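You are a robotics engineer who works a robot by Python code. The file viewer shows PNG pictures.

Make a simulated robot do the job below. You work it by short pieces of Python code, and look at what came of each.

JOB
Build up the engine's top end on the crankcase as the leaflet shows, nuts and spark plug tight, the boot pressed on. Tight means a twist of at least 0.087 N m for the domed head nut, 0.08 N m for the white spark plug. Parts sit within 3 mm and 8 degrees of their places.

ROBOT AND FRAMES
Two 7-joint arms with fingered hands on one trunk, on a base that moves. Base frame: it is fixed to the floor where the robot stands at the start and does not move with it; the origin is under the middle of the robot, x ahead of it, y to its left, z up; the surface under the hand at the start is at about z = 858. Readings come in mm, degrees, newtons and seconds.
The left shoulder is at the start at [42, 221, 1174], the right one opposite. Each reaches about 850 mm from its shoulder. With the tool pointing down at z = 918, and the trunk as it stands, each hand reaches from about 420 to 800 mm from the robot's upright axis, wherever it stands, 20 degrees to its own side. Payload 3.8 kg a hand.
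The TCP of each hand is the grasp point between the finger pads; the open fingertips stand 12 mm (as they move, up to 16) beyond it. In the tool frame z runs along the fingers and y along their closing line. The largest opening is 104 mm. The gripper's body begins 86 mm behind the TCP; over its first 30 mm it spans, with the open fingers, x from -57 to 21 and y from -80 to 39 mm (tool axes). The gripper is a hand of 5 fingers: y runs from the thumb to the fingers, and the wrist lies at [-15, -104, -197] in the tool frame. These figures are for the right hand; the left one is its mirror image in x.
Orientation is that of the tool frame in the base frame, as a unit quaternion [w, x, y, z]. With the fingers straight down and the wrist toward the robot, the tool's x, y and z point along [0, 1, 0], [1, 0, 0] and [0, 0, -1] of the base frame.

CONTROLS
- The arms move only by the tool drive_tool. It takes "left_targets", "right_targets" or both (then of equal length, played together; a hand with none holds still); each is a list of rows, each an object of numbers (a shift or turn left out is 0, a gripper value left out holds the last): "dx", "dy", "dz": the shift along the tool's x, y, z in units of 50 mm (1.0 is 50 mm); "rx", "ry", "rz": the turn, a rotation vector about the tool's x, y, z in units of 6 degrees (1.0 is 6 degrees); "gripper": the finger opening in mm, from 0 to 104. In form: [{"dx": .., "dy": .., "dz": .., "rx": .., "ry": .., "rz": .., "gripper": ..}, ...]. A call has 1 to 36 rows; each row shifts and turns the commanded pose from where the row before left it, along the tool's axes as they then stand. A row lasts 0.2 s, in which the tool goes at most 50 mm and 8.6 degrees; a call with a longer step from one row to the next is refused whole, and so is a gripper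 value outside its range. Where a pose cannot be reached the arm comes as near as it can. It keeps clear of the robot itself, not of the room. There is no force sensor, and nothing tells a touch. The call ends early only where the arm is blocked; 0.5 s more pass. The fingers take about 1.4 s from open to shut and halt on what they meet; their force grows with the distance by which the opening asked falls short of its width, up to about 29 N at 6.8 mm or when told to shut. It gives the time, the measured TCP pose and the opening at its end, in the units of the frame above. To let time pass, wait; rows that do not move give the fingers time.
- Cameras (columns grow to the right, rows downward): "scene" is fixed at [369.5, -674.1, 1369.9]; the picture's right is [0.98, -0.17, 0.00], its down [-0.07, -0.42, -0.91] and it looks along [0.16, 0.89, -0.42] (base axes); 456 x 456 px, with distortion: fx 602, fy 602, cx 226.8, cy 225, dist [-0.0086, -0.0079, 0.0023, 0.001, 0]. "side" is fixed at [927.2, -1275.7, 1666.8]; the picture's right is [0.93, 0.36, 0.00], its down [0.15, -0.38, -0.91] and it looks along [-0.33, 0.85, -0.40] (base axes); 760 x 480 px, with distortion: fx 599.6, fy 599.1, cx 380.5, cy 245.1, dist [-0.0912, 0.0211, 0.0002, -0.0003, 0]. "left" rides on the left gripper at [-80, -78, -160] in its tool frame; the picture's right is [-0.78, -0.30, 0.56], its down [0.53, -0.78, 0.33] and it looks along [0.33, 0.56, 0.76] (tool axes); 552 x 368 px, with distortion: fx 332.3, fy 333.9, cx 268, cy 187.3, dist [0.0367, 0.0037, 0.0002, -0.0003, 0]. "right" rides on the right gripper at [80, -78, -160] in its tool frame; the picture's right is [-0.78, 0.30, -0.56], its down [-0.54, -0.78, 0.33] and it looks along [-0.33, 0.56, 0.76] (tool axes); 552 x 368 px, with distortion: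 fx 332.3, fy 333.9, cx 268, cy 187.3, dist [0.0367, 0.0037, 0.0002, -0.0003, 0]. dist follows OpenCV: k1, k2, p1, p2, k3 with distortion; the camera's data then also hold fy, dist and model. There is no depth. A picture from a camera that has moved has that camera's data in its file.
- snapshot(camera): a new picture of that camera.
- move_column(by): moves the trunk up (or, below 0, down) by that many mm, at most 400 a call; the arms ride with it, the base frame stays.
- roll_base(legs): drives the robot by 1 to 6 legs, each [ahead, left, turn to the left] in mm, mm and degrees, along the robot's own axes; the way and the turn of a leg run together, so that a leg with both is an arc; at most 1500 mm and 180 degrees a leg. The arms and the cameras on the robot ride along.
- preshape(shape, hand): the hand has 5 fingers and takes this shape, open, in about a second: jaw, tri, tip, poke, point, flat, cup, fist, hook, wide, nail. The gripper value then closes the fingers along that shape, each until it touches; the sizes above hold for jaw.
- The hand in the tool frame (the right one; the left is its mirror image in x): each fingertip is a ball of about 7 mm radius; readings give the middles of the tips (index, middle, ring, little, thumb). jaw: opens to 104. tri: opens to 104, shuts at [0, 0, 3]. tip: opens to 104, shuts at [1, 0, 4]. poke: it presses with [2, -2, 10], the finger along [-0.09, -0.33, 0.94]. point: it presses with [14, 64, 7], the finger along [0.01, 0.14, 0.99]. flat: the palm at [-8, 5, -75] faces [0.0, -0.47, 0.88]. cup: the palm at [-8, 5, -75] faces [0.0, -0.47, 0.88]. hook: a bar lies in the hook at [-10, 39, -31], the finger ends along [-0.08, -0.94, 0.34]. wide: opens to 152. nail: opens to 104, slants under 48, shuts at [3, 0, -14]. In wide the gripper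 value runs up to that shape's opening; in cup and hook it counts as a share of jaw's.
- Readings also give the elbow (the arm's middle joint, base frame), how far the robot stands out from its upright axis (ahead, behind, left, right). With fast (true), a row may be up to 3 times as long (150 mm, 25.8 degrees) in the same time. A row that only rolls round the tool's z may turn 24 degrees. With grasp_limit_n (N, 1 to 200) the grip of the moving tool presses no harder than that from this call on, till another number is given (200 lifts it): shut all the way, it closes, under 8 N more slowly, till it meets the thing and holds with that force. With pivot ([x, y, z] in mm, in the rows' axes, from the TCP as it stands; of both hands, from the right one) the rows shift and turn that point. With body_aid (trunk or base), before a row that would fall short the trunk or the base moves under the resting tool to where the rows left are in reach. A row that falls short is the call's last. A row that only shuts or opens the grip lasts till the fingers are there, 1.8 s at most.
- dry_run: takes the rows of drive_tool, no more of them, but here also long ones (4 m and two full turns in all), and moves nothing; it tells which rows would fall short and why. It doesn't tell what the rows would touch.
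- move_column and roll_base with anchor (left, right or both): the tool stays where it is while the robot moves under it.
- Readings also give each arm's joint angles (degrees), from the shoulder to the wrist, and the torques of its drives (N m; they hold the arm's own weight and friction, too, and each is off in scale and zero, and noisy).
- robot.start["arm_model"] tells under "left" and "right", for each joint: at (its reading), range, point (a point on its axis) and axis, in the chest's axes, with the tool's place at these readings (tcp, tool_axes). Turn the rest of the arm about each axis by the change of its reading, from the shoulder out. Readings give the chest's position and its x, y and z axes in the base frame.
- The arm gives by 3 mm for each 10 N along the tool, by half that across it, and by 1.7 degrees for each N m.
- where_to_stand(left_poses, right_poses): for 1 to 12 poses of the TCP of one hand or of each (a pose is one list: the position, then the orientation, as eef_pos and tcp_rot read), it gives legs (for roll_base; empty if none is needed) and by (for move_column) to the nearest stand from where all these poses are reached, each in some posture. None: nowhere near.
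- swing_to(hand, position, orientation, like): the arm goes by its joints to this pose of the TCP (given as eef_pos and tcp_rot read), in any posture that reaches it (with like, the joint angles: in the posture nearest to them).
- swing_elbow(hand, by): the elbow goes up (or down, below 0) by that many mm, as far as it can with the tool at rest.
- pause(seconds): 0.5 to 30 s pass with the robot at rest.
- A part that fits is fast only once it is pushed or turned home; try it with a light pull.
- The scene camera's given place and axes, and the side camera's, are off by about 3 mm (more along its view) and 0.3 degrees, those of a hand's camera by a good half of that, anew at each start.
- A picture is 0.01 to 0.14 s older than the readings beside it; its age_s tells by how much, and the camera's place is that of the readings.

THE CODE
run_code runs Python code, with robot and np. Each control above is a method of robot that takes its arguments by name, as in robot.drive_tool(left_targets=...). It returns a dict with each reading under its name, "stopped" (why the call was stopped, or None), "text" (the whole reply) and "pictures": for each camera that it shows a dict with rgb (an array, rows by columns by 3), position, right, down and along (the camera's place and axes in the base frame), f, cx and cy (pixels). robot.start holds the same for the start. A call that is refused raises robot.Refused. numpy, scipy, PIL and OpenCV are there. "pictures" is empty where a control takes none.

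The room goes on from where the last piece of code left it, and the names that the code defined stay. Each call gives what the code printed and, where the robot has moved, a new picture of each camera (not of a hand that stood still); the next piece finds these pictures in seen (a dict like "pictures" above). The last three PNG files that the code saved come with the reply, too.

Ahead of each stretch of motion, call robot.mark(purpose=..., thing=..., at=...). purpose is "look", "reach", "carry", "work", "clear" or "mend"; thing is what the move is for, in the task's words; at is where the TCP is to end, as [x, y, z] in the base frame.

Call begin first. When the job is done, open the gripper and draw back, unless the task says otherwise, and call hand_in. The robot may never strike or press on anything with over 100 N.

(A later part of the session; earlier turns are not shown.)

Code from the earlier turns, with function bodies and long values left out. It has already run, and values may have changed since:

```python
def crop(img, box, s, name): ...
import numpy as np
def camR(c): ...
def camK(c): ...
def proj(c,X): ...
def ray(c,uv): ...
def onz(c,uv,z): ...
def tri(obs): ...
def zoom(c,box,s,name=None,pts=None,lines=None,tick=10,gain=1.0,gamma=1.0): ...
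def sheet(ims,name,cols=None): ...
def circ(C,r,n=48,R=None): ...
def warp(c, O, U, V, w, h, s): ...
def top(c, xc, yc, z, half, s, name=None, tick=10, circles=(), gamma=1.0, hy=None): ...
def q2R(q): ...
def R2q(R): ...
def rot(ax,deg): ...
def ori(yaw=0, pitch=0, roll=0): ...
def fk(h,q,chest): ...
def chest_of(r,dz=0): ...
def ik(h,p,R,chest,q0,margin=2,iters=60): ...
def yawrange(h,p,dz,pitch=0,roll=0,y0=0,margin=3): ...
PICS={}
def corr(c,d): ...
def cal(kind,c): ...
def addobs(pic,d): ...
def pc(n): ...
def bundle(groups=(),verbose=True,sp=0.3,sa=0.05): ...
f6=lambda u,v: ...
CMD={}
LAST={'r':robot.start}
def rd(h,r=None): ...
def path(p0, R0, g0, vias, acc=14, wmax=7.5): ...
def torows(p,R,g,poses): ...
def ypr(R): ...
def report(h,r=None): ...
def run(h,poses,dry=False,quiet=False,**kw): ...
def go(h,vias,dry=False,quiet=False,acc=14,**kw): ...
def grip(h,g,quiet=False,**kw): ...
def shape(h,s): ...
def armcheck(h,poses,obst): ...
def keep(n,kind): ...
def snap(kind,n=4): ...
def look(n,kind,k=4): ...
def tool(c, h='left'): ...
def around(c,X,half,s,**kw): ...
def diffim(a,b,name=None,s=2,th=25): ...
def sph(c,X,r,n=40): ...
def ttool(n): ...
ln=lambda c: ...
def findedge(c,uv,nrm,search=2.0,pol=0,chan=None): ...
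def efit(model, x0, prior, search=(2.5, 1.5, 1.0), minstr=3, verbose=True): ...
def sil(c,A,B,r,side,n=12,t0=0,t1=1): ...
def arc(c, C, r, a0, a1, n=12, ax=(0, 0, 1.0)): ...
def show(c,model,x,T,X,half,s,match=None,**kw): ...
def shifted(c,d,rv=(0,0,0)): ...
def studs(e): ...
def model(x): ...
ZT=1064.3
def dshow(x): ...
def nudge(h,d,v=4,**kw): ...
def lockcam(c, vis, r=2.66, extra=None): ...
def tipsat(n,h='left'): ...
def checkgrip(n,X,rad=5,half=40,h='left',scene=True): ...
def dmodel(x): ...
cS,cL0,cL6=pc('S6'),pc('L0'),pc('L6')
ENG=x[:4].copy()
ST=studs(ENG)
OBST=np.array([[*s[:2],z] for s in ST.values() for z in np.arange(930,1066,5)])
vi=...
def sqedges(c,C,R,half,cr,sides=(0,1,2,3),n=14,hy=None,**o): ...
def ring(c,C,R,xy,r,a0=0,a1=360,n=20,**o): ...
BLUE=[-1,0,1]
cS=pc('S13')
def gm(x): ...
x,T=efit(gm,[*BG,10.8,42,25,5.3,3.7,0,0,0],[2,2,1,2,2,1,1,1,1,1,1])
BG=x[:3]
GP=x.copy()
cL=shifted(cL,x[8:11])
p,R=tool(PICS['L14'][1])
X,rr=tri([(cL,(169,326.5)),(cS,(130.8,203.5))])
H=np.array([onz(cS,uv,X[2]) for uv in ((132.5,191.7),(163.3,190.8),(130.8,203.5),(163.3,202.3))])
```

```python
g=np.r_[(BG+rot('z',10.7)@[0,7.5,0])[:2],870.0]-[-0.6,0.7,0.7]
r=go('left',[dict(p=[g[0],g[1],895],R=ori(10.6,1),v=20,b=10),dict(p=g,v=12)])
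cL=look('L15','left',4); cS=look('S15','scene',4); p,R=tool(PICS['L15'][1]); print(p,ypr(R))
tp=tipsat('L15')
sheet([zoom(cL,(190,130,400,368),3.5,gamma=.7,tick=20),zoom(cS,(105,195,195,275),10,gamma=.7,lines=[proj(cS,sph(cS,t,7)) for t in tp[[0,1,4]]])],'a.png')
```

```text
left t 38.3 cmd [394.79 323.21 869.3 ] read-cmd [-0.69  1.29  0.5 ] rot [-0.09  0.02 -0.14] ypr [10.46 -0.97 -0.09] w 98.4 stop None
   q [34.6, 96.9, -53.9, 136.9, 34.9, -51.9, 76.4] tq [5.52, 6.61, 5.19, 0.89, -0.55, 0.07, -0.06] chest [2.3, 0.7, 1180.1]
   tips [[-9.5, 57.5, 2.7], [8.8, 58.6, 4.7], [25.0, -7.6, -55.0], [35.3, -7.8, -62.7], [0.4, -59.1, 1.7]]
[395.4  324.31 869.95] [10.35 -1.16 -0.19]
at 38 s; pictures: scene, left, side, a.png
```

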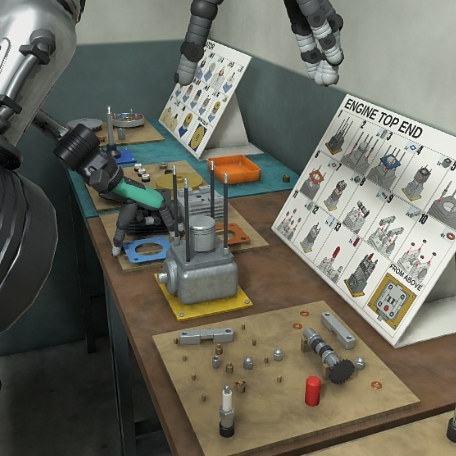

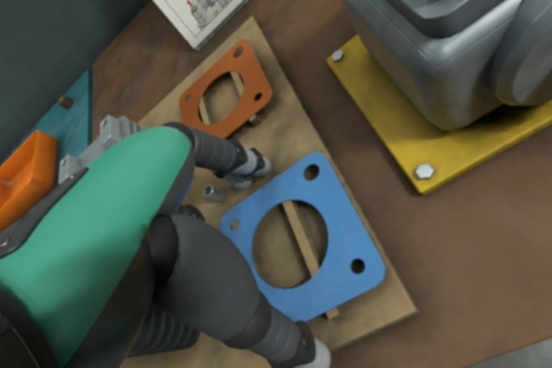

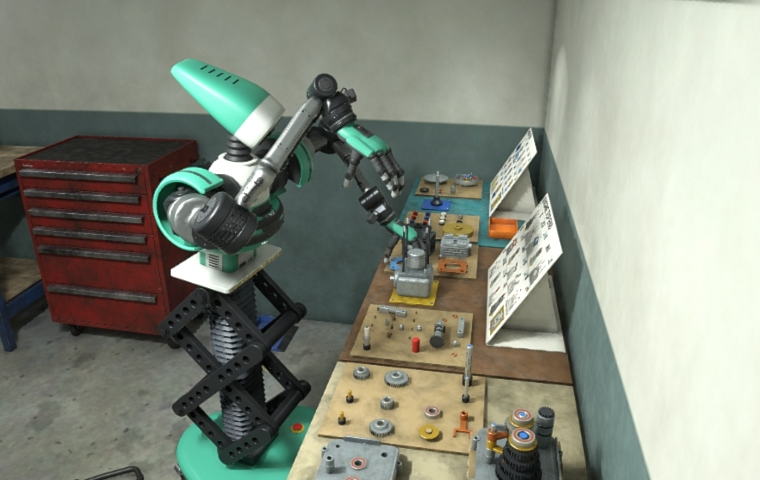

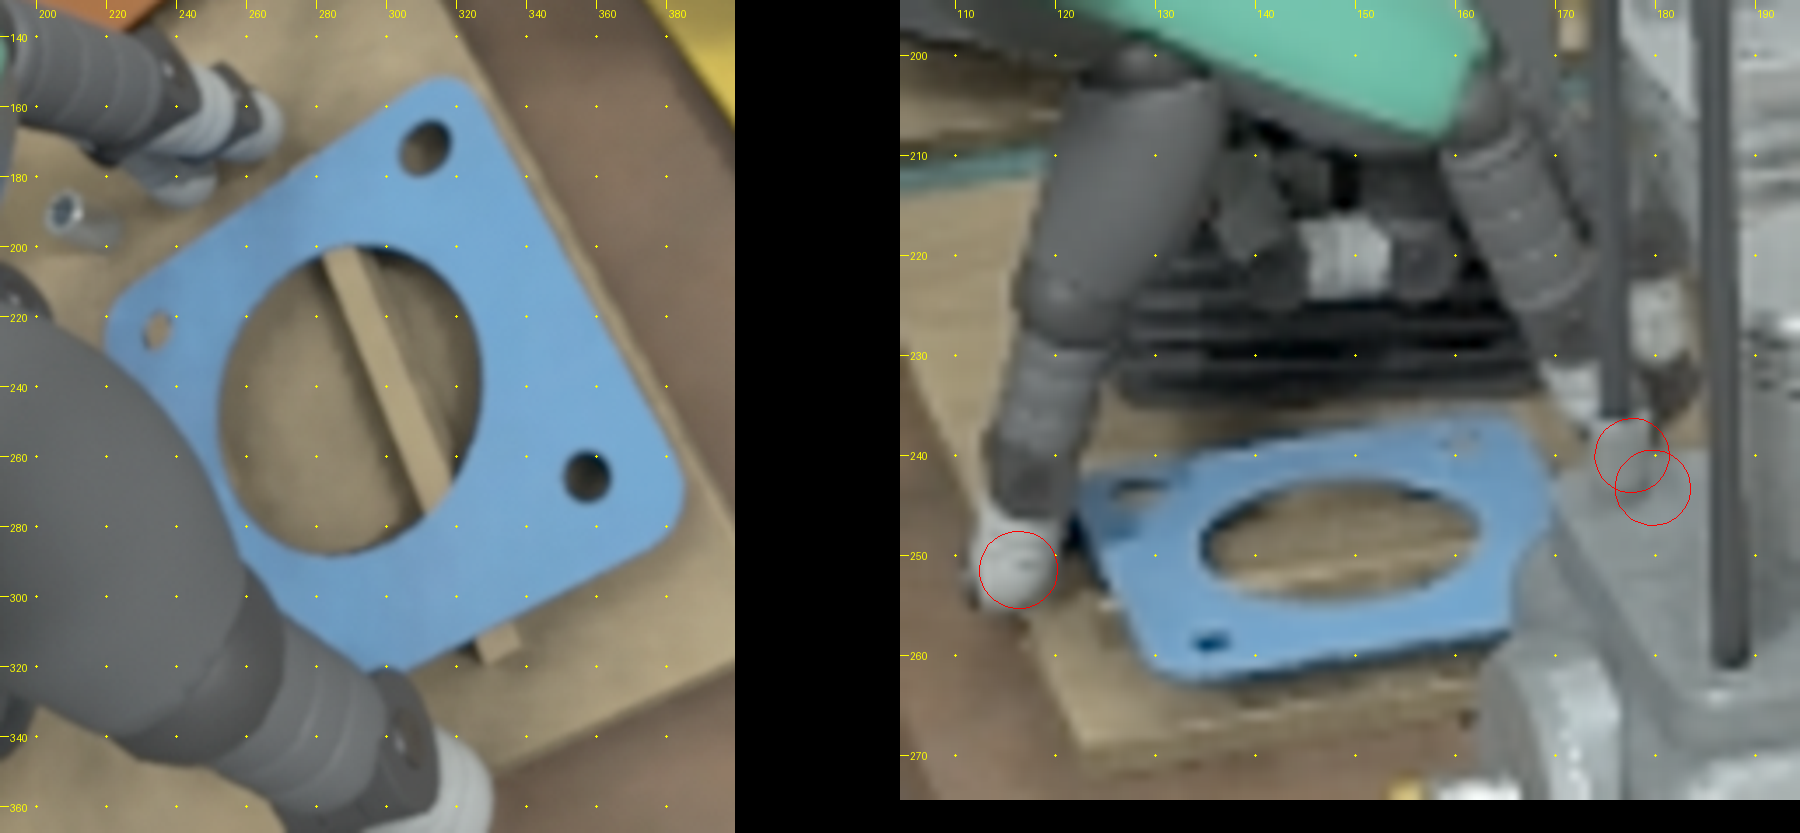

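```python
r=grip('left',0,grasp_limit_n=5)
def fitgasket(c,x0,col=BLUE,par=None,prior=[3,3,2,3,3,3],search=(4,2,1)):
    par=GP if par is None else par
    def gm(x):
        C=x[:3]; R=rot('z',x[3])@rot('y',x[4])@rot('x',x[5]); h=31.06; o=dict(chan=col)
        return (sqedges(c,C,R,par[4],10,(3,),**o)+[ring(c,C,R,(0,0),par[5],-200,60,n=50,**o),ring(c,C,R,(h,-h),par[6],**o),ring(c,C,R,(h,h),par[7],**o),ring(c,C,R,(-h,-h),par[7],**o)]
          +[(c,C+np.c_[np.full(8,par[4]),np.linspace(-33,-12,8),np.zeros(8)]@R.T,o),(c,C+np.c_[np.full(8,-par[4]),np.linspace(-33,-12,8),np.zeros(8)]@R.T,o)])
    x,T=efit(gm,x0,prior,search=search); return x,gm,T
xa,gm_,T=fitgasket(cL,[*BG,10.7,0,0]); pa=tool(PICS['L15'][1])
cL=look('L16','left',4); cS=look('S16','scene',4); p,R=tool(PICS['L16'][1]); print(p,ypr(R))
xb,gm_,T=fitgasket(cL,xa)
print('in tool before',pa[1].T@(xa[:3]-pa[0]),'after',R.T@(xb[:3]-p))
tp=tipsat('L16'); print(tp)
sheet([show(cL,gm_,xb,T,xb[:3],110,3.4,gamma=.7,tick=20),zoom(cS,(105,205,195,275),9,gamma=.7)],'a.png')
```

```text
left t 39.4 cmd [394.79 323.21 869.3 ] read-cmd [-0.79  1.29  0.5 ] rot [-0.09  0.02 -0.14] ypr [10.46 -0.97 -0.09] w 85.2 stop None
   q [34.6, 97.0, -53.9, 136.9, 35.0, -51.9, 76.4] tq [6.2, 6.92, 5.14, 1.11, -0.48, 0.11, -0.06] chest [2.3, 0.7, 1180.1]
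   tips [[-8.3, 53.6, 4.2], [8.5, 51.6, 3.8], [25.1, -6.6, -58.0], [35.5, -8.2, -63.2], [-0.4, -45.4, 3.5]]
fit [396.84 317.32 865.69  10.51  -0.48  -0.35] sd [0.1  0.09 0.23 0.06 0.18 0.11] rms 0.20
[395.18 324.38 869.94] [10.37 -1.13 -0.16]
fit [399.48 317.93 866.43  11.23   0.5   -0.2 ] sd [0.1  0.09 0.23 0.05 0.16 0.11] rms 0.19
in tool before [-7.12  0.07  4.29] after [-7.11  3.    3.59]
[[449.47 325.86 866.82]
 [444.47 342.03 867.14]
 [383.02 347.84 927.73]
 [379.47 357.78 932.87]
 [350.67 315.82 865.55]]
at 39 s; pictures: scene, left, side, a.png
```

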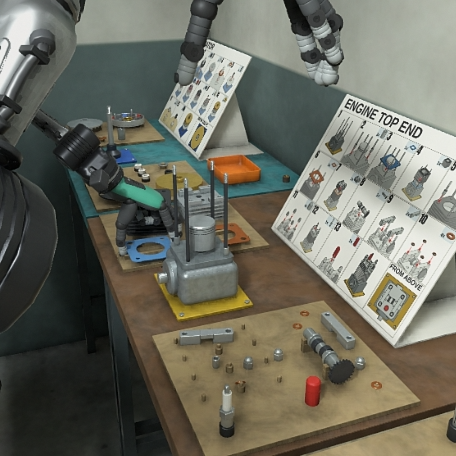

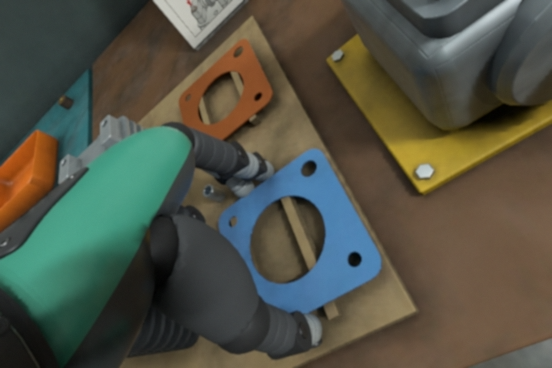

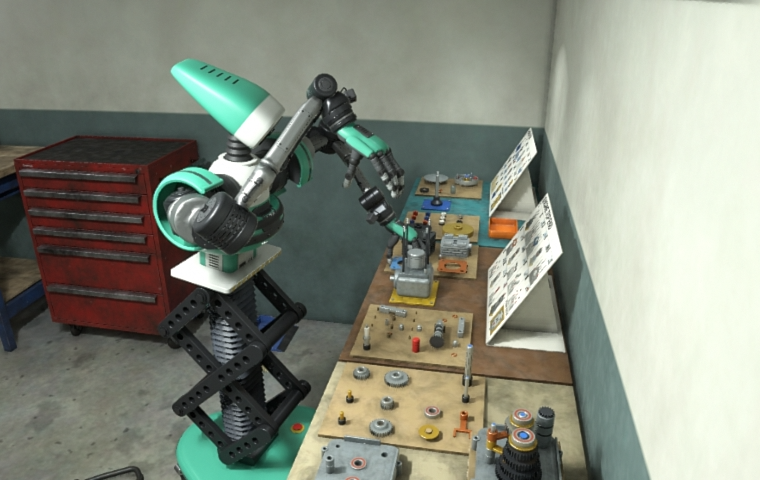

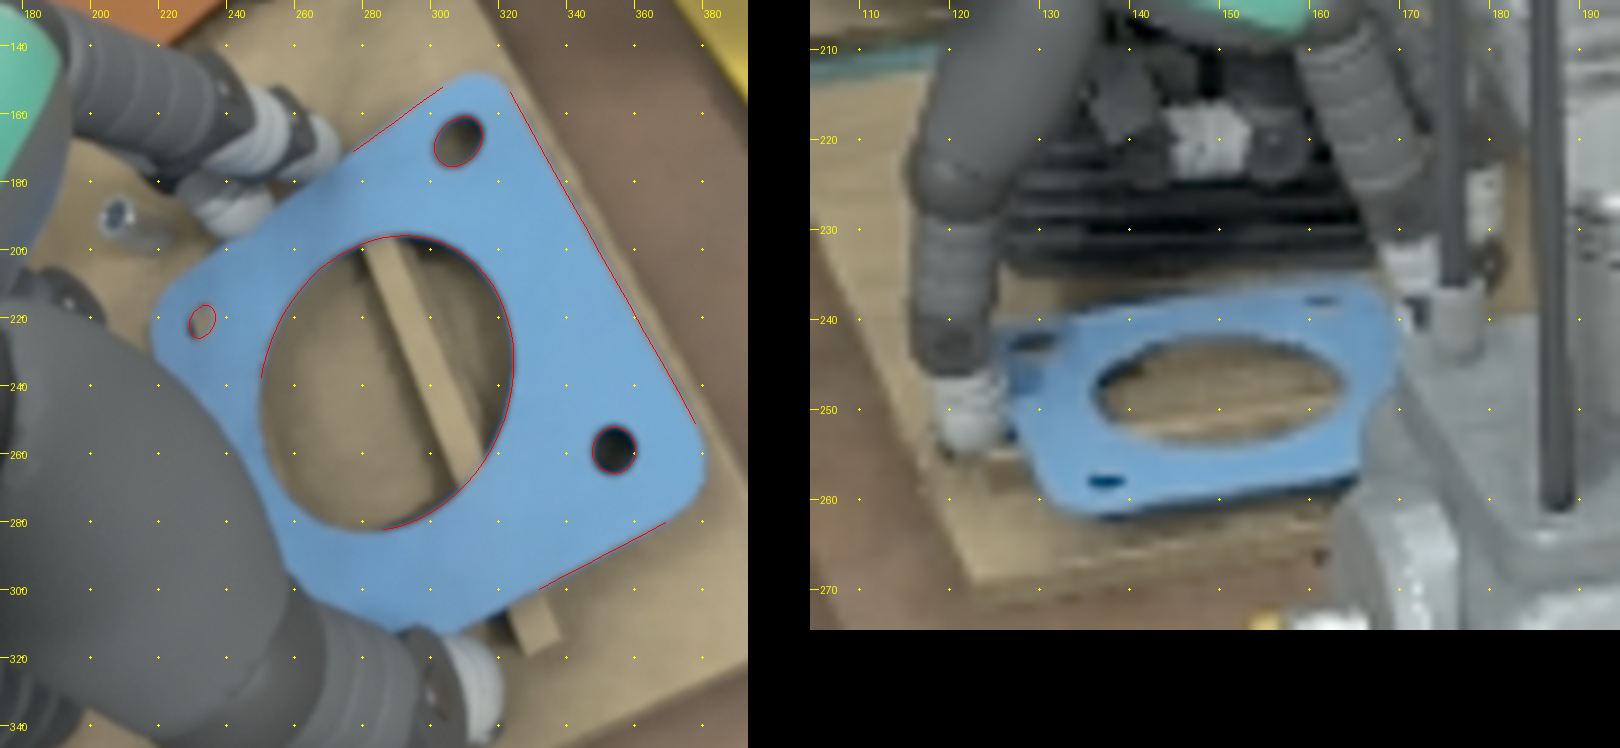

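```python
EC=np.r_[ENG[:2],0]; EY=ENG[2]
inh=np.array([-7.1,3.0,3.6]); Rg=ori(EY-0.8,1.2)
g=EC+[0,0,ZT+5]-Rg@inh-[0.2,0.9,1.3]
robot.mark(purpose='carry',thing='blue base gasket',at=[g[0],g[1],1040])
c0=CMD['left'][0]
vi=[dict(p=c0+[0,0,60],v=20,b=30),dict(p=[420,305,1095],R=Rg,v=40,b=35),dict(p=[g[0],g[1],1095],v=35,b=15),dict(p=g,v=10)]
ps=path(*CMD['left'],0,vi); print(np.array([p for p,_,_ in ps]).round())
r=go('left',vi)
cL=look('L17','left',6); cS=look('S17','scene',6); p,R=tool(PICS['L17'][1]); print(p,ypr(R))
sheet([zoom(cL,(190,120,470,330),3.6,tick=20),zoom(cS,(145,135,255,215),8)],'a.png')
```

```text
[[ 395.  323.  882.]
 [ 395.  323.  901.]
 [ 395.  323.  921.]
 [ 397.  322.  942.]
 [ 402.  318.  976.]
 [ 408.  314. 1015.]
 [ 414.  310. 1053.]
 [ 421.  300. 1084.]
 [ 432.  277. 1095.]
 [ 445.  245. 1095.]
 [ 458.  214. 1095.]
 [ 467.  193. 1094.]
 [ 469.  187. 1089.]
 [ 470.  186. 1080.]
 [ 470.  186. 1072.]]
left t 43.0 cmd [ 469.81  185.9  1071.54] read-cmd [-0.61  2.1   1.66] rot [0.05 0.07 0.  ] ypr [ 9.98 -1.14  0.06] w 8.2 stop None
   q [73.7, 53.9, -47.2, 126.6, 54.7, -104.3, 64.3] tq [10.87, 2.56, 5.33, 0.64, -0.62, 0.39, -0.01] chest [2.2, -1.1, 1176.7]
   tips [[-7.7, 14.7, 4.1], [9.1, 4.4, 4.0], [25.4, -7.5, -56.4], [37.2, -8.0, -62.3], [-0.2, -11.8, 2.6]]
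[ 468.94  186.75 1072.64] [10.04 -1.28 -0.03]
at 43 s; pictures: scene, left, side
```

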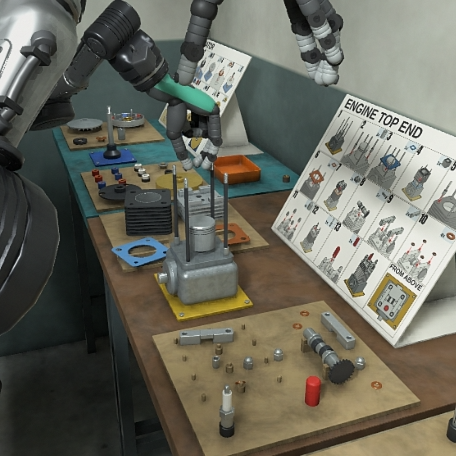

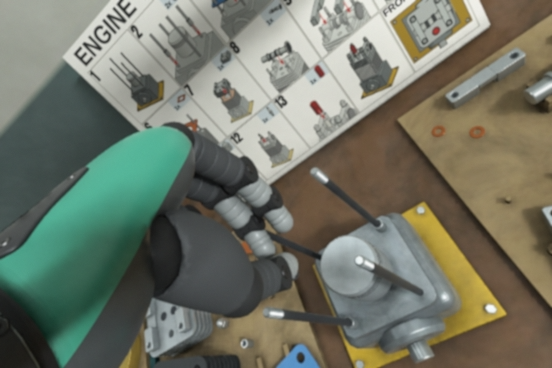

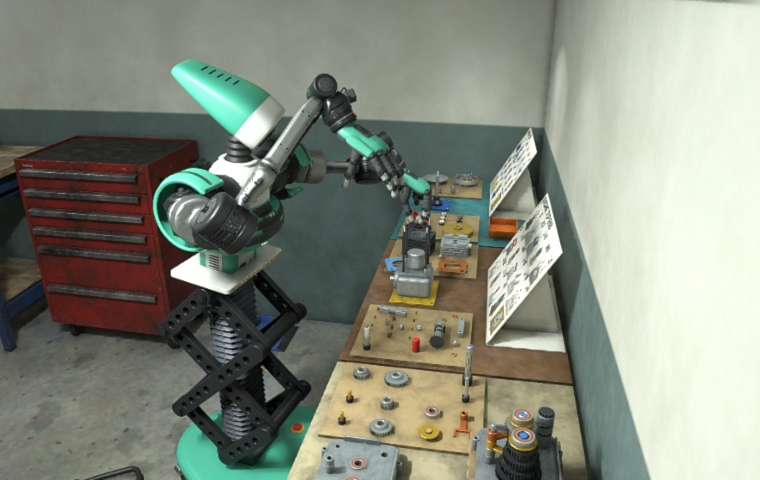

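```python
cD=look('D17','side',6)
sheet([zoom(cS,(100,222,180,280),11),zoom(cD,(375,245,420,285),16)],'a.png')
sheet([top(cS,390,325,867,80,5,tick=20),top(cL,390,325,867,80,5,tick=20)],'b.png')
```

```text
at 43 s; pictures: a.png, b.png
```

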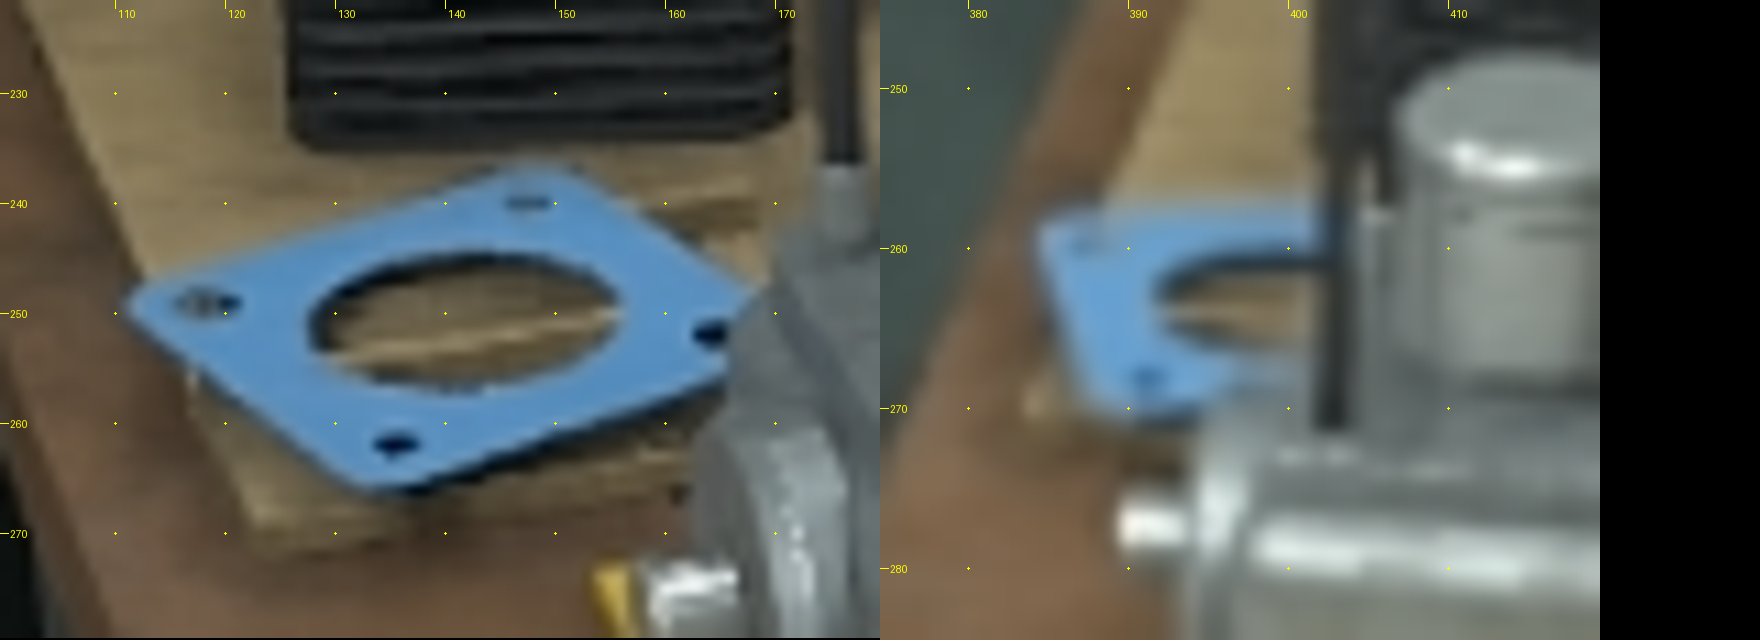

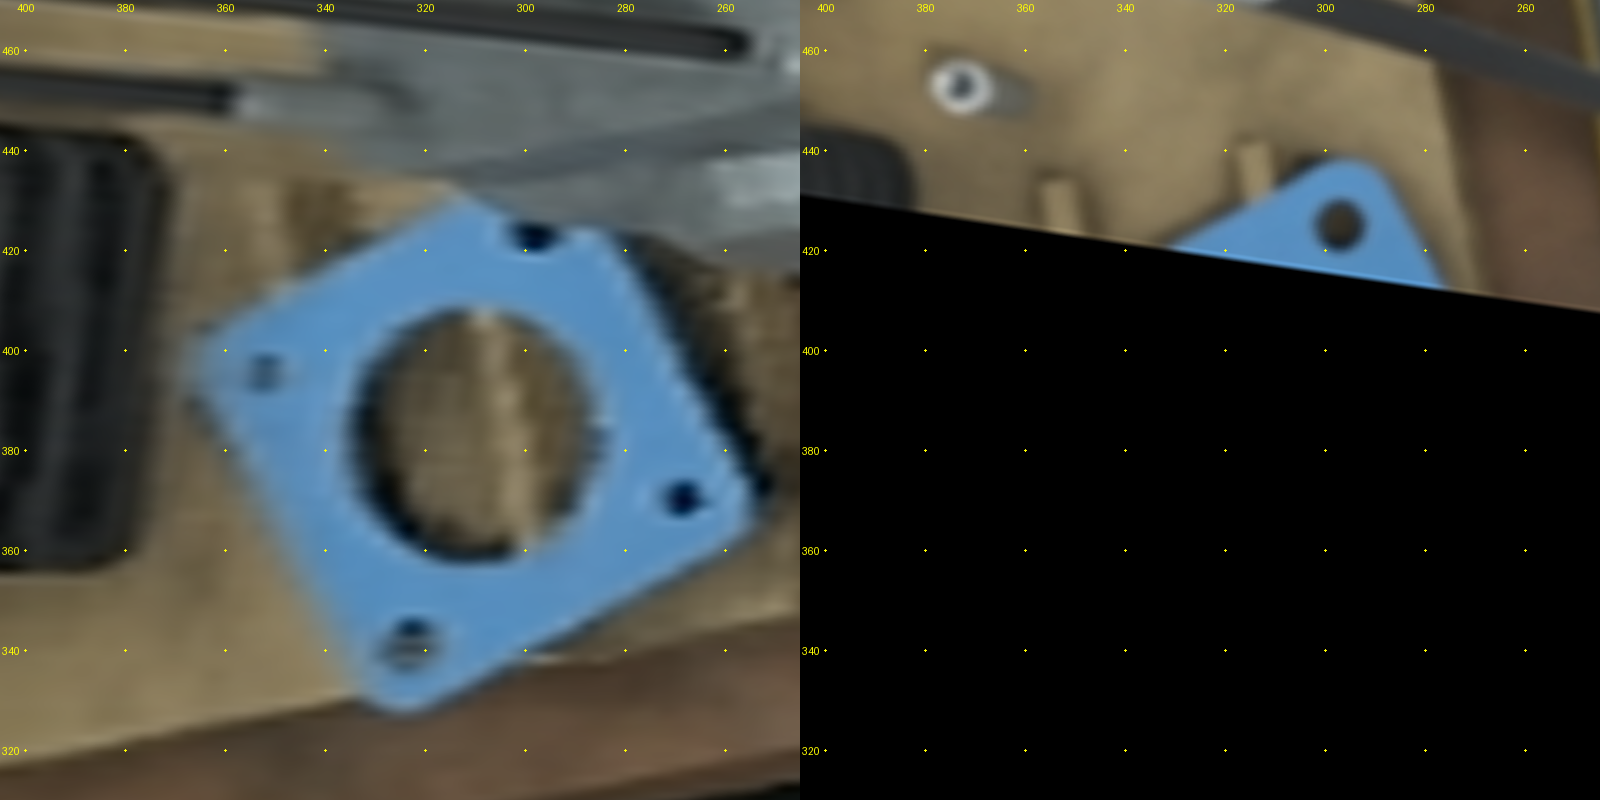

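```python
def gm(x):
    C=np.r_[x[:2],866.88]; R=rot('z',x[2]); o=dict(chan=BLUE)
    return sqedges(cS,C,R,GP[4],10,(1,2),**o)+[ring(cS,C,R,(0,0),GP[5],n=40,**o),ring(cL,C,R,(31.06,-31.06),GP[6],**o)]
x,T=efit(gm,[383,310,27.5],[3,3,3]); BG=np.r_[x[:2],866.88]; BY=x[2]
g=np.r_[BG[:2],870.3]-[-0.4,1.0,0.7]
robot.mark(purpose='mend',thing='blue base gasket',at=g.tolist())
c0=CMD['left'][0]
vi=[dict(p=c0+[-5,10,22],v=20,b=15,g=20),dict(p=[405,295,1085],R=ori(18),g=80,v=40,b=40),dict(p=[g[0],g[1],925],R=ori(BY,0.8),g=104,v=40)]
ps=path(*CMD['left'],0,vi); armcheck('left',ps,OBST)
r=go('left',vi); r=shape('left','tip')
cL=look('L18','left',4); cS=look('S18','scene',4)
xa,gm_,T=fitgasket(cL,[*BG,BY,0,0]); p,R=tool(PICS['L18'][1]); print(p,ypr(R),'gasket in tool',R.T@(xa[:3]-p))
```

```text
fit [382.8  310.06  27.82] sd [0.11 0.18 0.28] rms 0.20
{'fore': 131, 'wrist': 103, 'cam': 60, 'upper': 263} q [ 53.  91. -59. 143.  43. -78.  87.] e 3.3
left t 46.0 cmd [383.2  309.06 925.  ] read-cmd [0.4  1.94 0.4 ] rot [0.04 0.06 0.08] ypr [27.9  -0.77  0.06] w 96.2 stop None
   q [43.2, 92.4, -49.5, 143.9, 42.6, -77.3, 88.3] tq [6.54, 6.15, 5.22, 0.75, -0.57, 0.02, -0.05] chest [2.3, -1.1, 1176.7]
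   tips [[-8.9, 56.9, 3.1], [10.0, 59.1, 3.9], [25.4, -7.5, -56.4], [37.2, -8.0, -62.3], [-0.1, -57.4, 1.3]]
left t 47.0 cmd [383.2  309.06 925.  ] read-cmd [0.5  0.84 0.8 ] rot [0.04 0.06 0.08] ypr [27.9  -0.77  0.06] w 97.9 stop None
   q [43.3, 92.4, -49.4, 143.9, 42.7, -77.4, 88.3] tq [6.11, 5.64, 5.05, 0.76, -0.63, 0.02, -0.02] chest [2.3, -1.1, 1176.7]
   tips [[-0.4, 59.4, 2.2], [8.4, -3.5, -44.4], [25.4, -7.5, -56.4], [37.2, -8.0, -62.3], [-0.5, -59.0, 0.2]]
fit [382.94 310.76 864.81  28.4   -0.39  -0.77] sd [0.08 0.14 0.35 0.06 0.26 0.17] rms 0.16
[383.9  310.22 924.23] [27.98 -0.79  0.02] gasket in tool [ 0.9  -1.42 59.41]
at 48 s; pictures: scene, left, side
```

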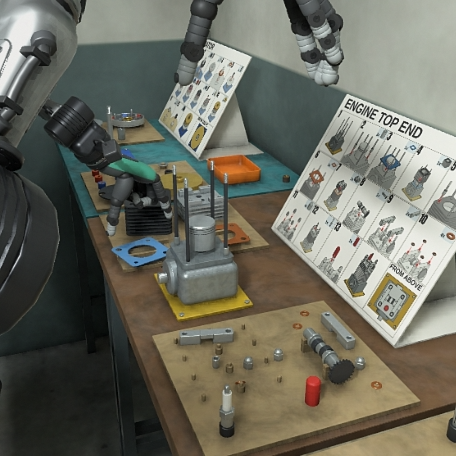

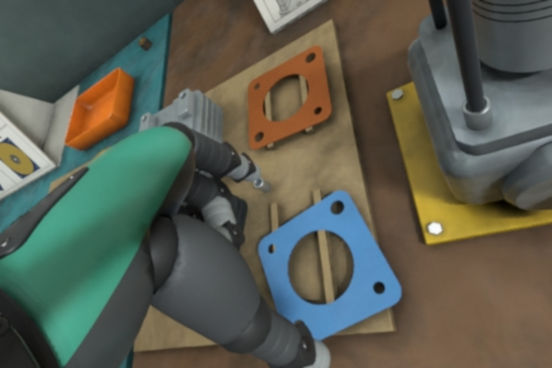

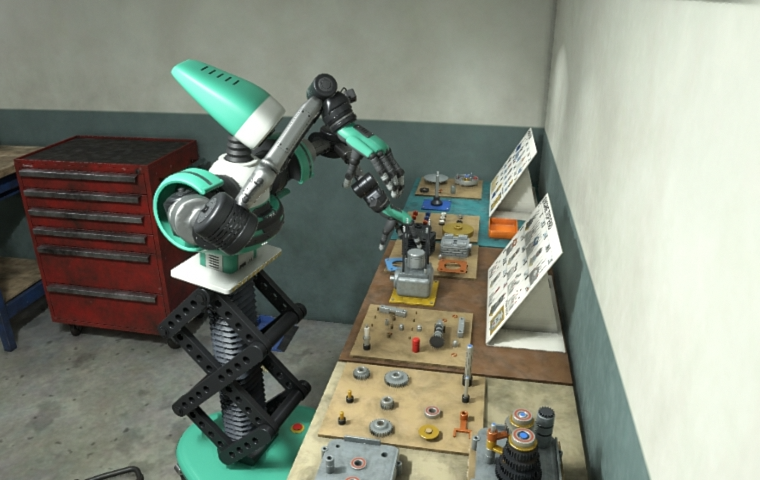

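```python
c0,Rc=CMD['left']; g=c0+Rc@[1.2,-0.5,0]; g[2]=868.9
r=go('left',[dict(p=[g[0],g[1],895],R=ori(28.2,0.8),v=20,b=10),dict(p=g,v=12)],grasp_limit_n=4)
cL=look('L19','left',3); xa,gm_,T=fitgasket(cL,[*BG,BY,0,0]); p,R=tool(PICS['L19'][1]); print('gasket in tool',R.T@(xa[:3]-p))
def hold(h,n,**kw):
    r=robot.drive_tool(**{h+'_targets':[dict(dx=0.0)]*n},**kw); LAST['r']=r; report(h); return r
r=grip('left',82)
cL=look('L20','left',3); cS=look('S20','scene',3); xb,gm_,T=fitgasket(cL,xa); p,R=tool(PICS['L20'][1]); print('gasket in tool',R.T@(xb[:3]-p))
sheet([show(cL,gm_,xb,T,xb[:3],115,3.4,gamma=.7,tick=20),zoom(cS,(100,205,190,275),9,gamma=.7)],'a.png')
```

```text
left t 51.5 cmd [382.19 309.89 868.9 ] read-cmd [-1.29  1.41 -0.3 ] rot [ 0.04  0.06 -0.3 ] ypr [27.9  -0.77  0.06] w 97.9 stop None
   q [36.8, 89.1, -55.1, 140.8, 30.7, -73.7, 92.9] tq [5.93, 6.06, 4.88, 1.55, -0.69, -0.03, 0.02] chest [2.3, -1.0, 1176.7]
   tips [[-1.0, 57.7, 2.1], [9.2, -3.8, -47.3], [25.4, -7.5, -56.4], [37.2, -8.0, -62.3], [-0.5, -59.0, 0.2]]
fit [383.01 311.75 865.91  28.37  -0.1   -0.5 ] sd [0.09 0.15 0.28 0.08 0.2  0.17] rms 0.21
gasket in tool [-1.04  2.29  2.1 ]
left t 54.4 cmd [382.19 309.89 868.9 ] read-cmd [-2.39  1.11 -0.4 ] rot [ 0.04  0.06 -0.3 ] ypr [27.9  -0.77  0.06] w 89.6 stop None
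   q [36.8, 89.1, -55.0, 140.9, 30.7, -73.7, 92.9] tq [5.97, 6.51, 4.86, 1.53, -0.61, -0.08, 0.01] chest [2.1, -1.1, 1176.7]
   tips [[0.1, 49.6, 4.8], [9.1, -4.2, -53.2], [25.1, -7.7, -62.0], [36.0, -8.3, -65.9], [0.6, -48.8, 4.0]]
fit [381.79 310.99 866.06  28.1    0.13  -0.41] sd [0.09 0.15 0.27 0.08 0.2  0.14] rms 0.18
gasket in tool [-1.05  0.95  2.41]
at 54 s; pictures: scene, left, side, a.png
```

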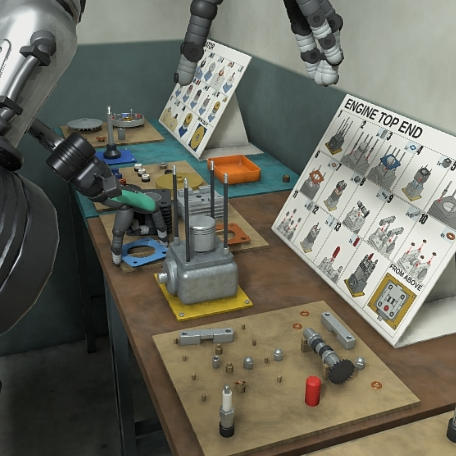

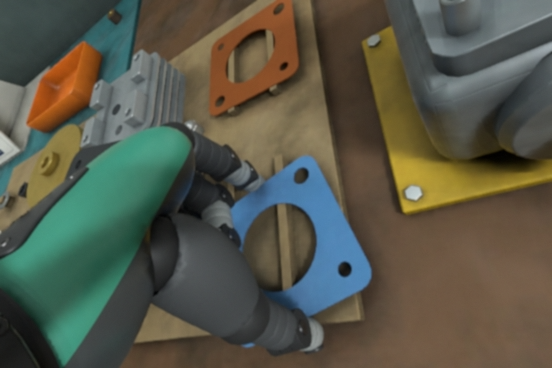

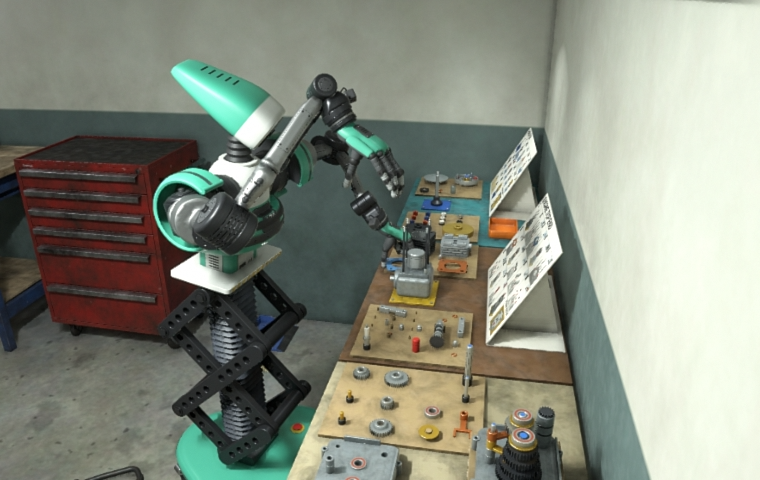

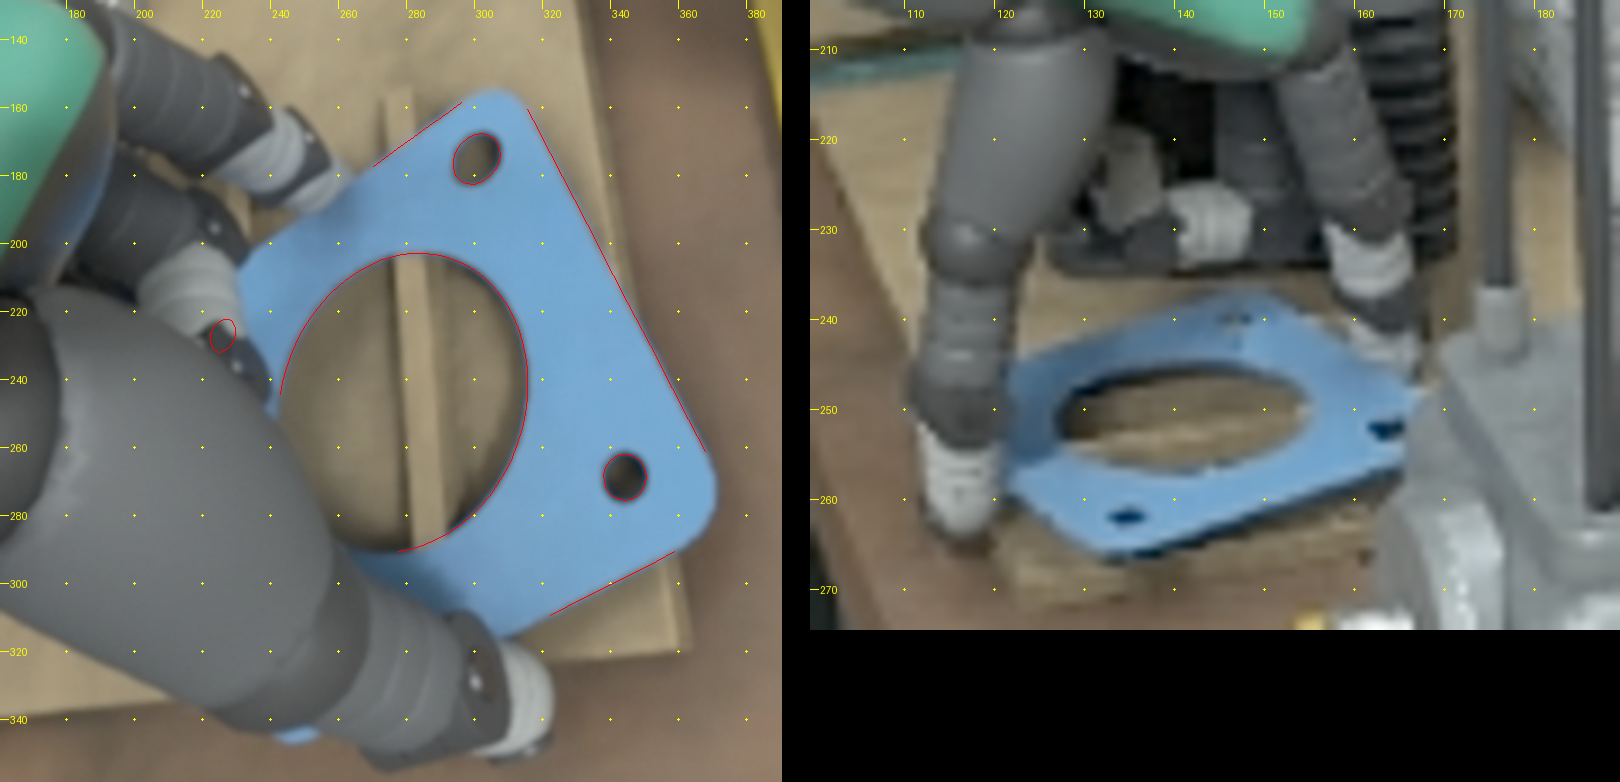

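```python
r=nudge('left',[0,0,12],v=3)
cL=look('L21','left',3); cS=look('S21','scene',3); p,R=tool(PICS['L21'][1]); xb,gm_,T=fitgasket(cL,[*(p+R@[-1,1,2.4]),28,0,0]); print('gasket in tool',R.T@(xb[:3]-p))
sheet([show(cL,gm_,xb,T,xb[:3],115,2.6,gamma=.7,tick=20),zoom(cS,(100,205,190,275),7,gamma=.7)],'a.png')
```

```text
left t 55.6 cmd [382.19 309.89 880.9 ] read-cmd [-0.29  0.21  0.6 ] rot [-0.06  0.12 -0.3 ] ypr [27.9  -0.67  0.  ] w 87.9 stop None
   q [38.0, 90.1, -53.7, 141.8, 33.4, -74.4, 91.9] tq [6.53, 6.3, 5.04, 1.44, -0.57, -0.12, -0.06] chest [2.2, -1.1, 1176.7]
   tips [[0.1, 49.6, 4.8], [9.2, -3.8, -55.3], [24.5, -5.5, -62.2], [37.6, -7.0, -67.4], [0.6, -48.8, 4.0]]
fit [382.83 310.46 878.58  28.22   1.24  -0.23] sd [0.09 0.15 0.28 0.09 0.2  0.15] rms 0.23
gasket in tool [-1.    0.83  2.41]
at 56 s; pictures: scene, left, side, a.png
```

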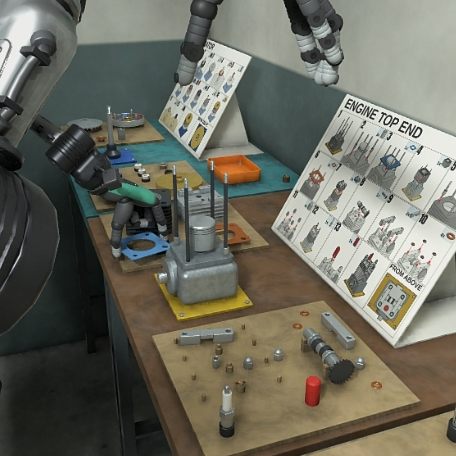

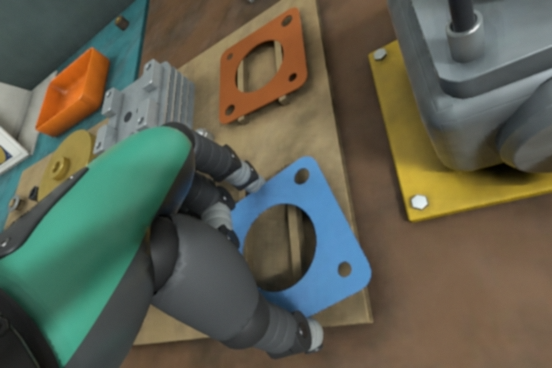

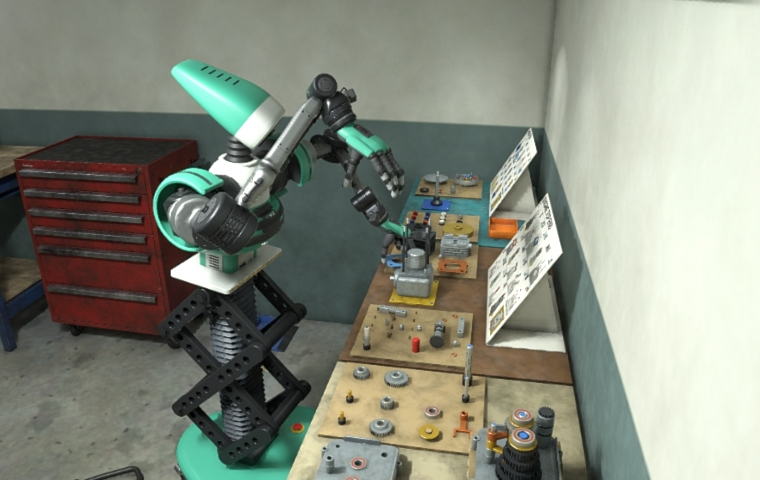

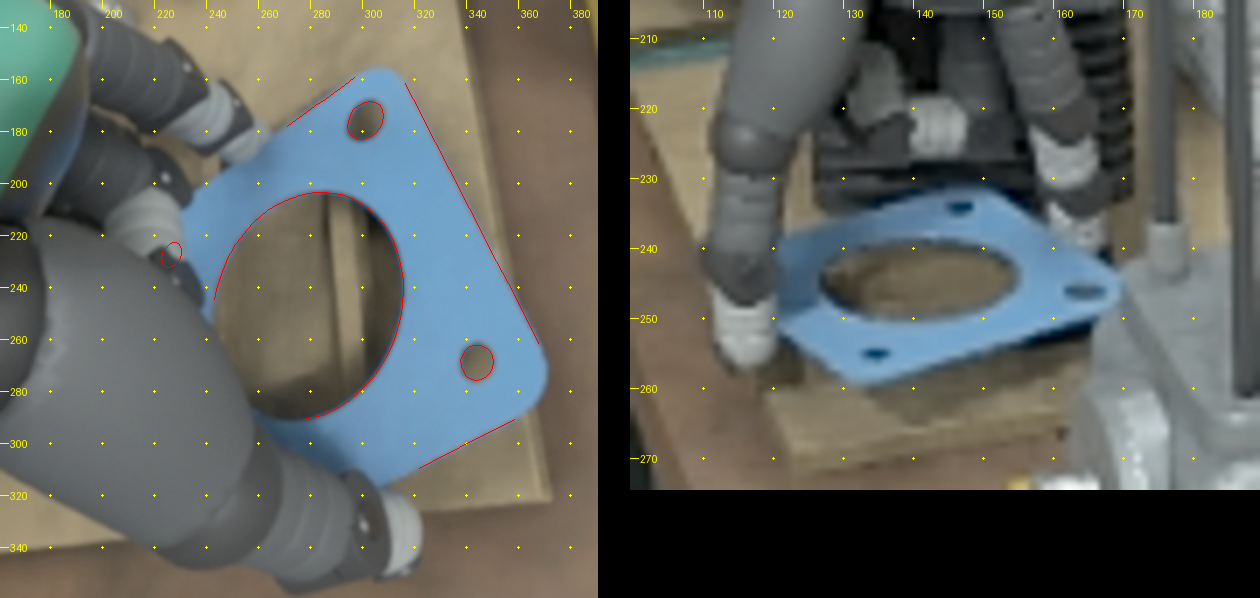

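```python
inh=np.array([-1.0,0.85,2.4]); Rg=ori(EY-0.15,2.0)
g=EC+[0,0,ZT+5]-Rg@inh-[-0.5,1.0,1.3]
robot.mark(purpose='carry',thing='blue base gasket',at=[g[0],g[1],1045])
c0=CMD['left'][0]
vi=[dict(p=c0+[4,0,50],v=15,b=30),dict(p=[420,305,1092],R=Rg,v=32,b=30),dict(p=[g[0],g[1],1092],v=28,b=15),dict(p=g,v=8)]
r=go('left',vi,acc=8)
cL=look('L22','left',6); cS=look('S22','scene',6); p,R=tool(PICS['L22'][1]); print(p,ypr(R))
sheet([zoom(cL,(190,120,470,340),3.6,tick=20),zoom(cS,(145,135,255,215),8)],'a.png')
```

```text
left t 59.8 cmd [ 473.67  180.15 1070.37] read-cmd [ 1.33  2.35 -0.17] rot [-0.01 -0.12 -0.07] ypr [10.55 -2.11 -0.03] w 87.9 stop None
   q [73.1, 52.2, -47.2, 126.4, 52.2, -104.9, 64.9] tq [11.18, 2.35, 5.23, 0.79, -0.65, 0.39, 0.01] chest [3.8, 0.1, 1175.8]
   tips [[-0.2, 49.2, 5.2], [9.2, -3.8, -55.3], [24.5, -5.5, -62.2], [37.6, -7.0, -67.4], [0.6, -48.8, 4.0]]
[ 475.16  182.03 1071.76] [10.61 -2.28 -0.06]
at 60 s; pictures: scene, left, side
```

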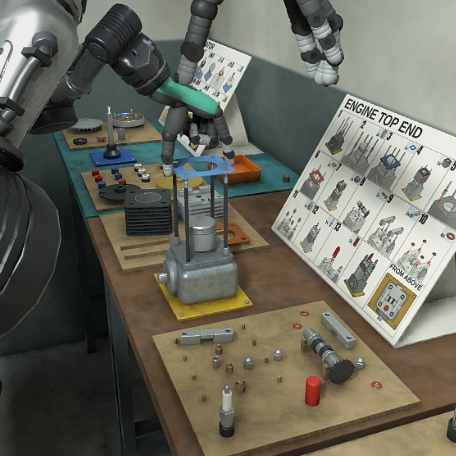

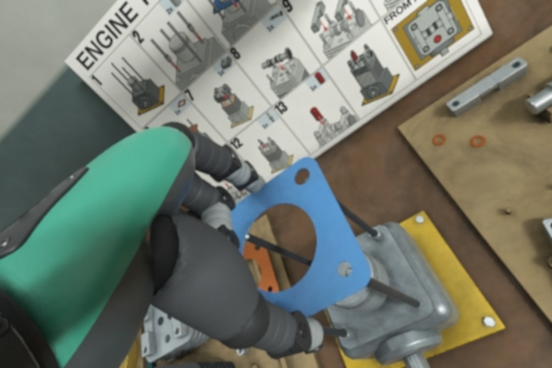

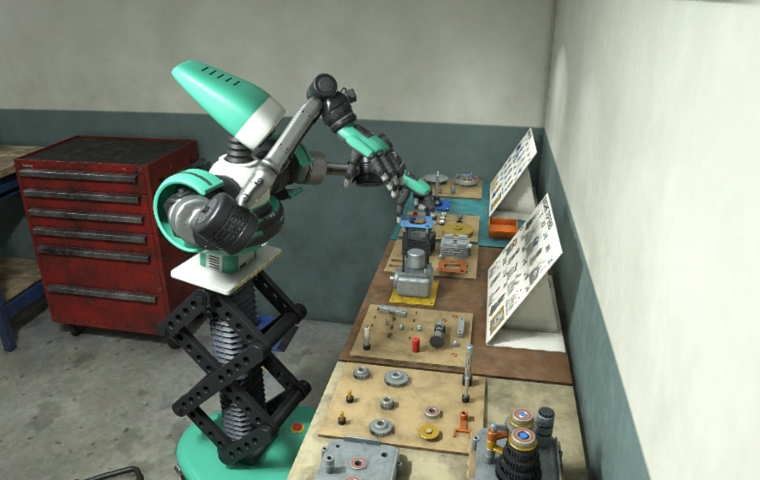

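```python
YEL=[.5,.5,-1]; RE=rot('z',EY)
def seg(c,A,B,n=14,**o): return (c,np.array(A,float)+np.linspace(0,1,n)[:,None]*(np.array(B,float)-np.array(A,float)),o)
def E(x,y,z): return EC+RE@[x,y,0]+[0,0,z]
def studsil(c,vis,r=2.66): return [(c,sil(c,[*ST[k],z0],[*ST[k],z1],r,sd,16)) for k,(z0,z1) in vis.items() for sd in (1,-1)]
c13,c6,c0_=pc('L13'),pc('L6'),pc('L0'); s0=pc('S9')
def pm(x):
    hx,hy,z=x[:3]; a=shifted(c13,x[3:6]); b=shifted(c6,x[6:9]); d=shifted(c0_,x[9:12]); o=dict(chan=YEL)
    return (studsil(a,dict(FR=(950,1035),NR=(945,1035),NL=(950,1040)))+studsil(b,dict(FR=(940,1040),NR=(945,1035),FL=(960,1040)))+studsil(d,dict(NL=(945,1030),NR=(945,1035),FR=(945,1035),FL=(945,1035)))
      +[seg(a,E(hx-5,-hy,z),E(-hx+5,-hy,z),**o),seg(a,E(hx-15,hy,z),E(-hx+5,hy,z),**o),seg(b,E(hx-5,-hy,z),E(-hx+5,-hy,z),**o),seg(b,E(hx,-hy+3,z),E(hx,-hy+22,z),6,**o),
        seg(d,E(hx-5,hy,z),E(-hx+5,hy,z),**o),seg(d,E(hx,hy-3,z),E(hx,hy-22,z),6,**o),seg(s0,E(hx,-hy+3,z),E(hx,-hy+25,z),8,**o),seg(s0,E(-hx+3,hy,z),E(-hx+12,hy,z),3,w=0.01)])
x,T=efit(pm,[60,73,857]+[0]*9,[2,2,2]+[.7]*9); PL=x[:3].copy()
def plate(c,which):
    hx,hy,z=PL; o=dict(chan=YEL); D={'R':seg(c,E(hx-5,-hy,z),E(-hx+5,-hy,z),**o),'L':seg(c,E(hx-15,hy,z),E(-hx+5,hy,z),**o),'FR':seg(c,E(hx,-hy+3,z),E(hx,-hy+20,z),6,**o),'FL':seg(c,E(hx,hy-3,z),E(hx,hy-20,z),6,**o)}
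    return [D[k] for k in which]
def gasketedges(c,C,R,par,col):
    h=31.06; o=dict(chan=col)
    return (sqedges(c,C,R,par[4],10,(3,),**o)+[ring(c,C,R,(0,0),par[5],-200,60,n=50,**o),ring(c,C,R,(h,-h),par[6],**o),ring(c,C,R,(-h,-h),par[7],**o)]
          +[(c,C+np.c_[np.full(8,par[4]),np.linspace(-33,-12,8),np.zeros(8)]@R.T,o),(c,C+np.c_[np.full(8,-par[4]),np.linspace(-33,-12,8),np.zeros(8)]@R.T,o)])
def R3(y,b,a): return rot('z',y)@rot('y',b)@rot('x',a)
def jm(x):
    b=shifted(cL,x[6:9],x[9:12]); C=x[:3]; R=R3(*x[3:6]); o=dict(chan=BLUE)
    return gasketedges(b,C,R,GP,BLUE)+studsil(b,dict(FR=(950,1005),NR=(940,1000),FL=(975,1045),NL=(948,965)))+plate(b,['R','FR'])+sqedges(cS,C,R,GP[4],10,(3,),**o)+[ring(cS,C,R,(0,0),GP[5],n=40,**o)]
x,T=efit(jm,[*(p+R@inh),EY,0,0]+[0]*6,[3,3,2,3,3,3]+[.8]*3+[.05]*3,search=(3,2,1))
print('offset',x[:2]-EC[:2],'yaw',x[3]-EY,'gap',x[2]-ZT)
sheet([show(cL,jm,x,T,[*EC[:2],1010],130,3,tick=20),show(cS,jm,x,T,x[:3],45,8)],'a.png')
```

```text
fit [ 63.24  75.52 853.31  -0.51  -0.28   0.15   0.32  -0.11   0.41  -0.42   0.33   1.36] sd [0.48 0.11 0.92 0.09 0.03 0.63 0.09 0.09 0.73 0.07 0.04 0.94] rms 0.28
fit [ 475.18  180.63 1069.29   11.18    0.25   -0.13   -1.11   -0.55    0.24   -0.03   -0.02    0.07] sd [0.14 0.15 0.12 0.11 0.16 0.13 0.21 0.23 0.22 0.04 0.04 0.04] rms 0.26
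offset [0.91 0.3 ] yaw 0.40881478291425566 gap 4.985691311227811
at 60 s; pictures: a.png
```

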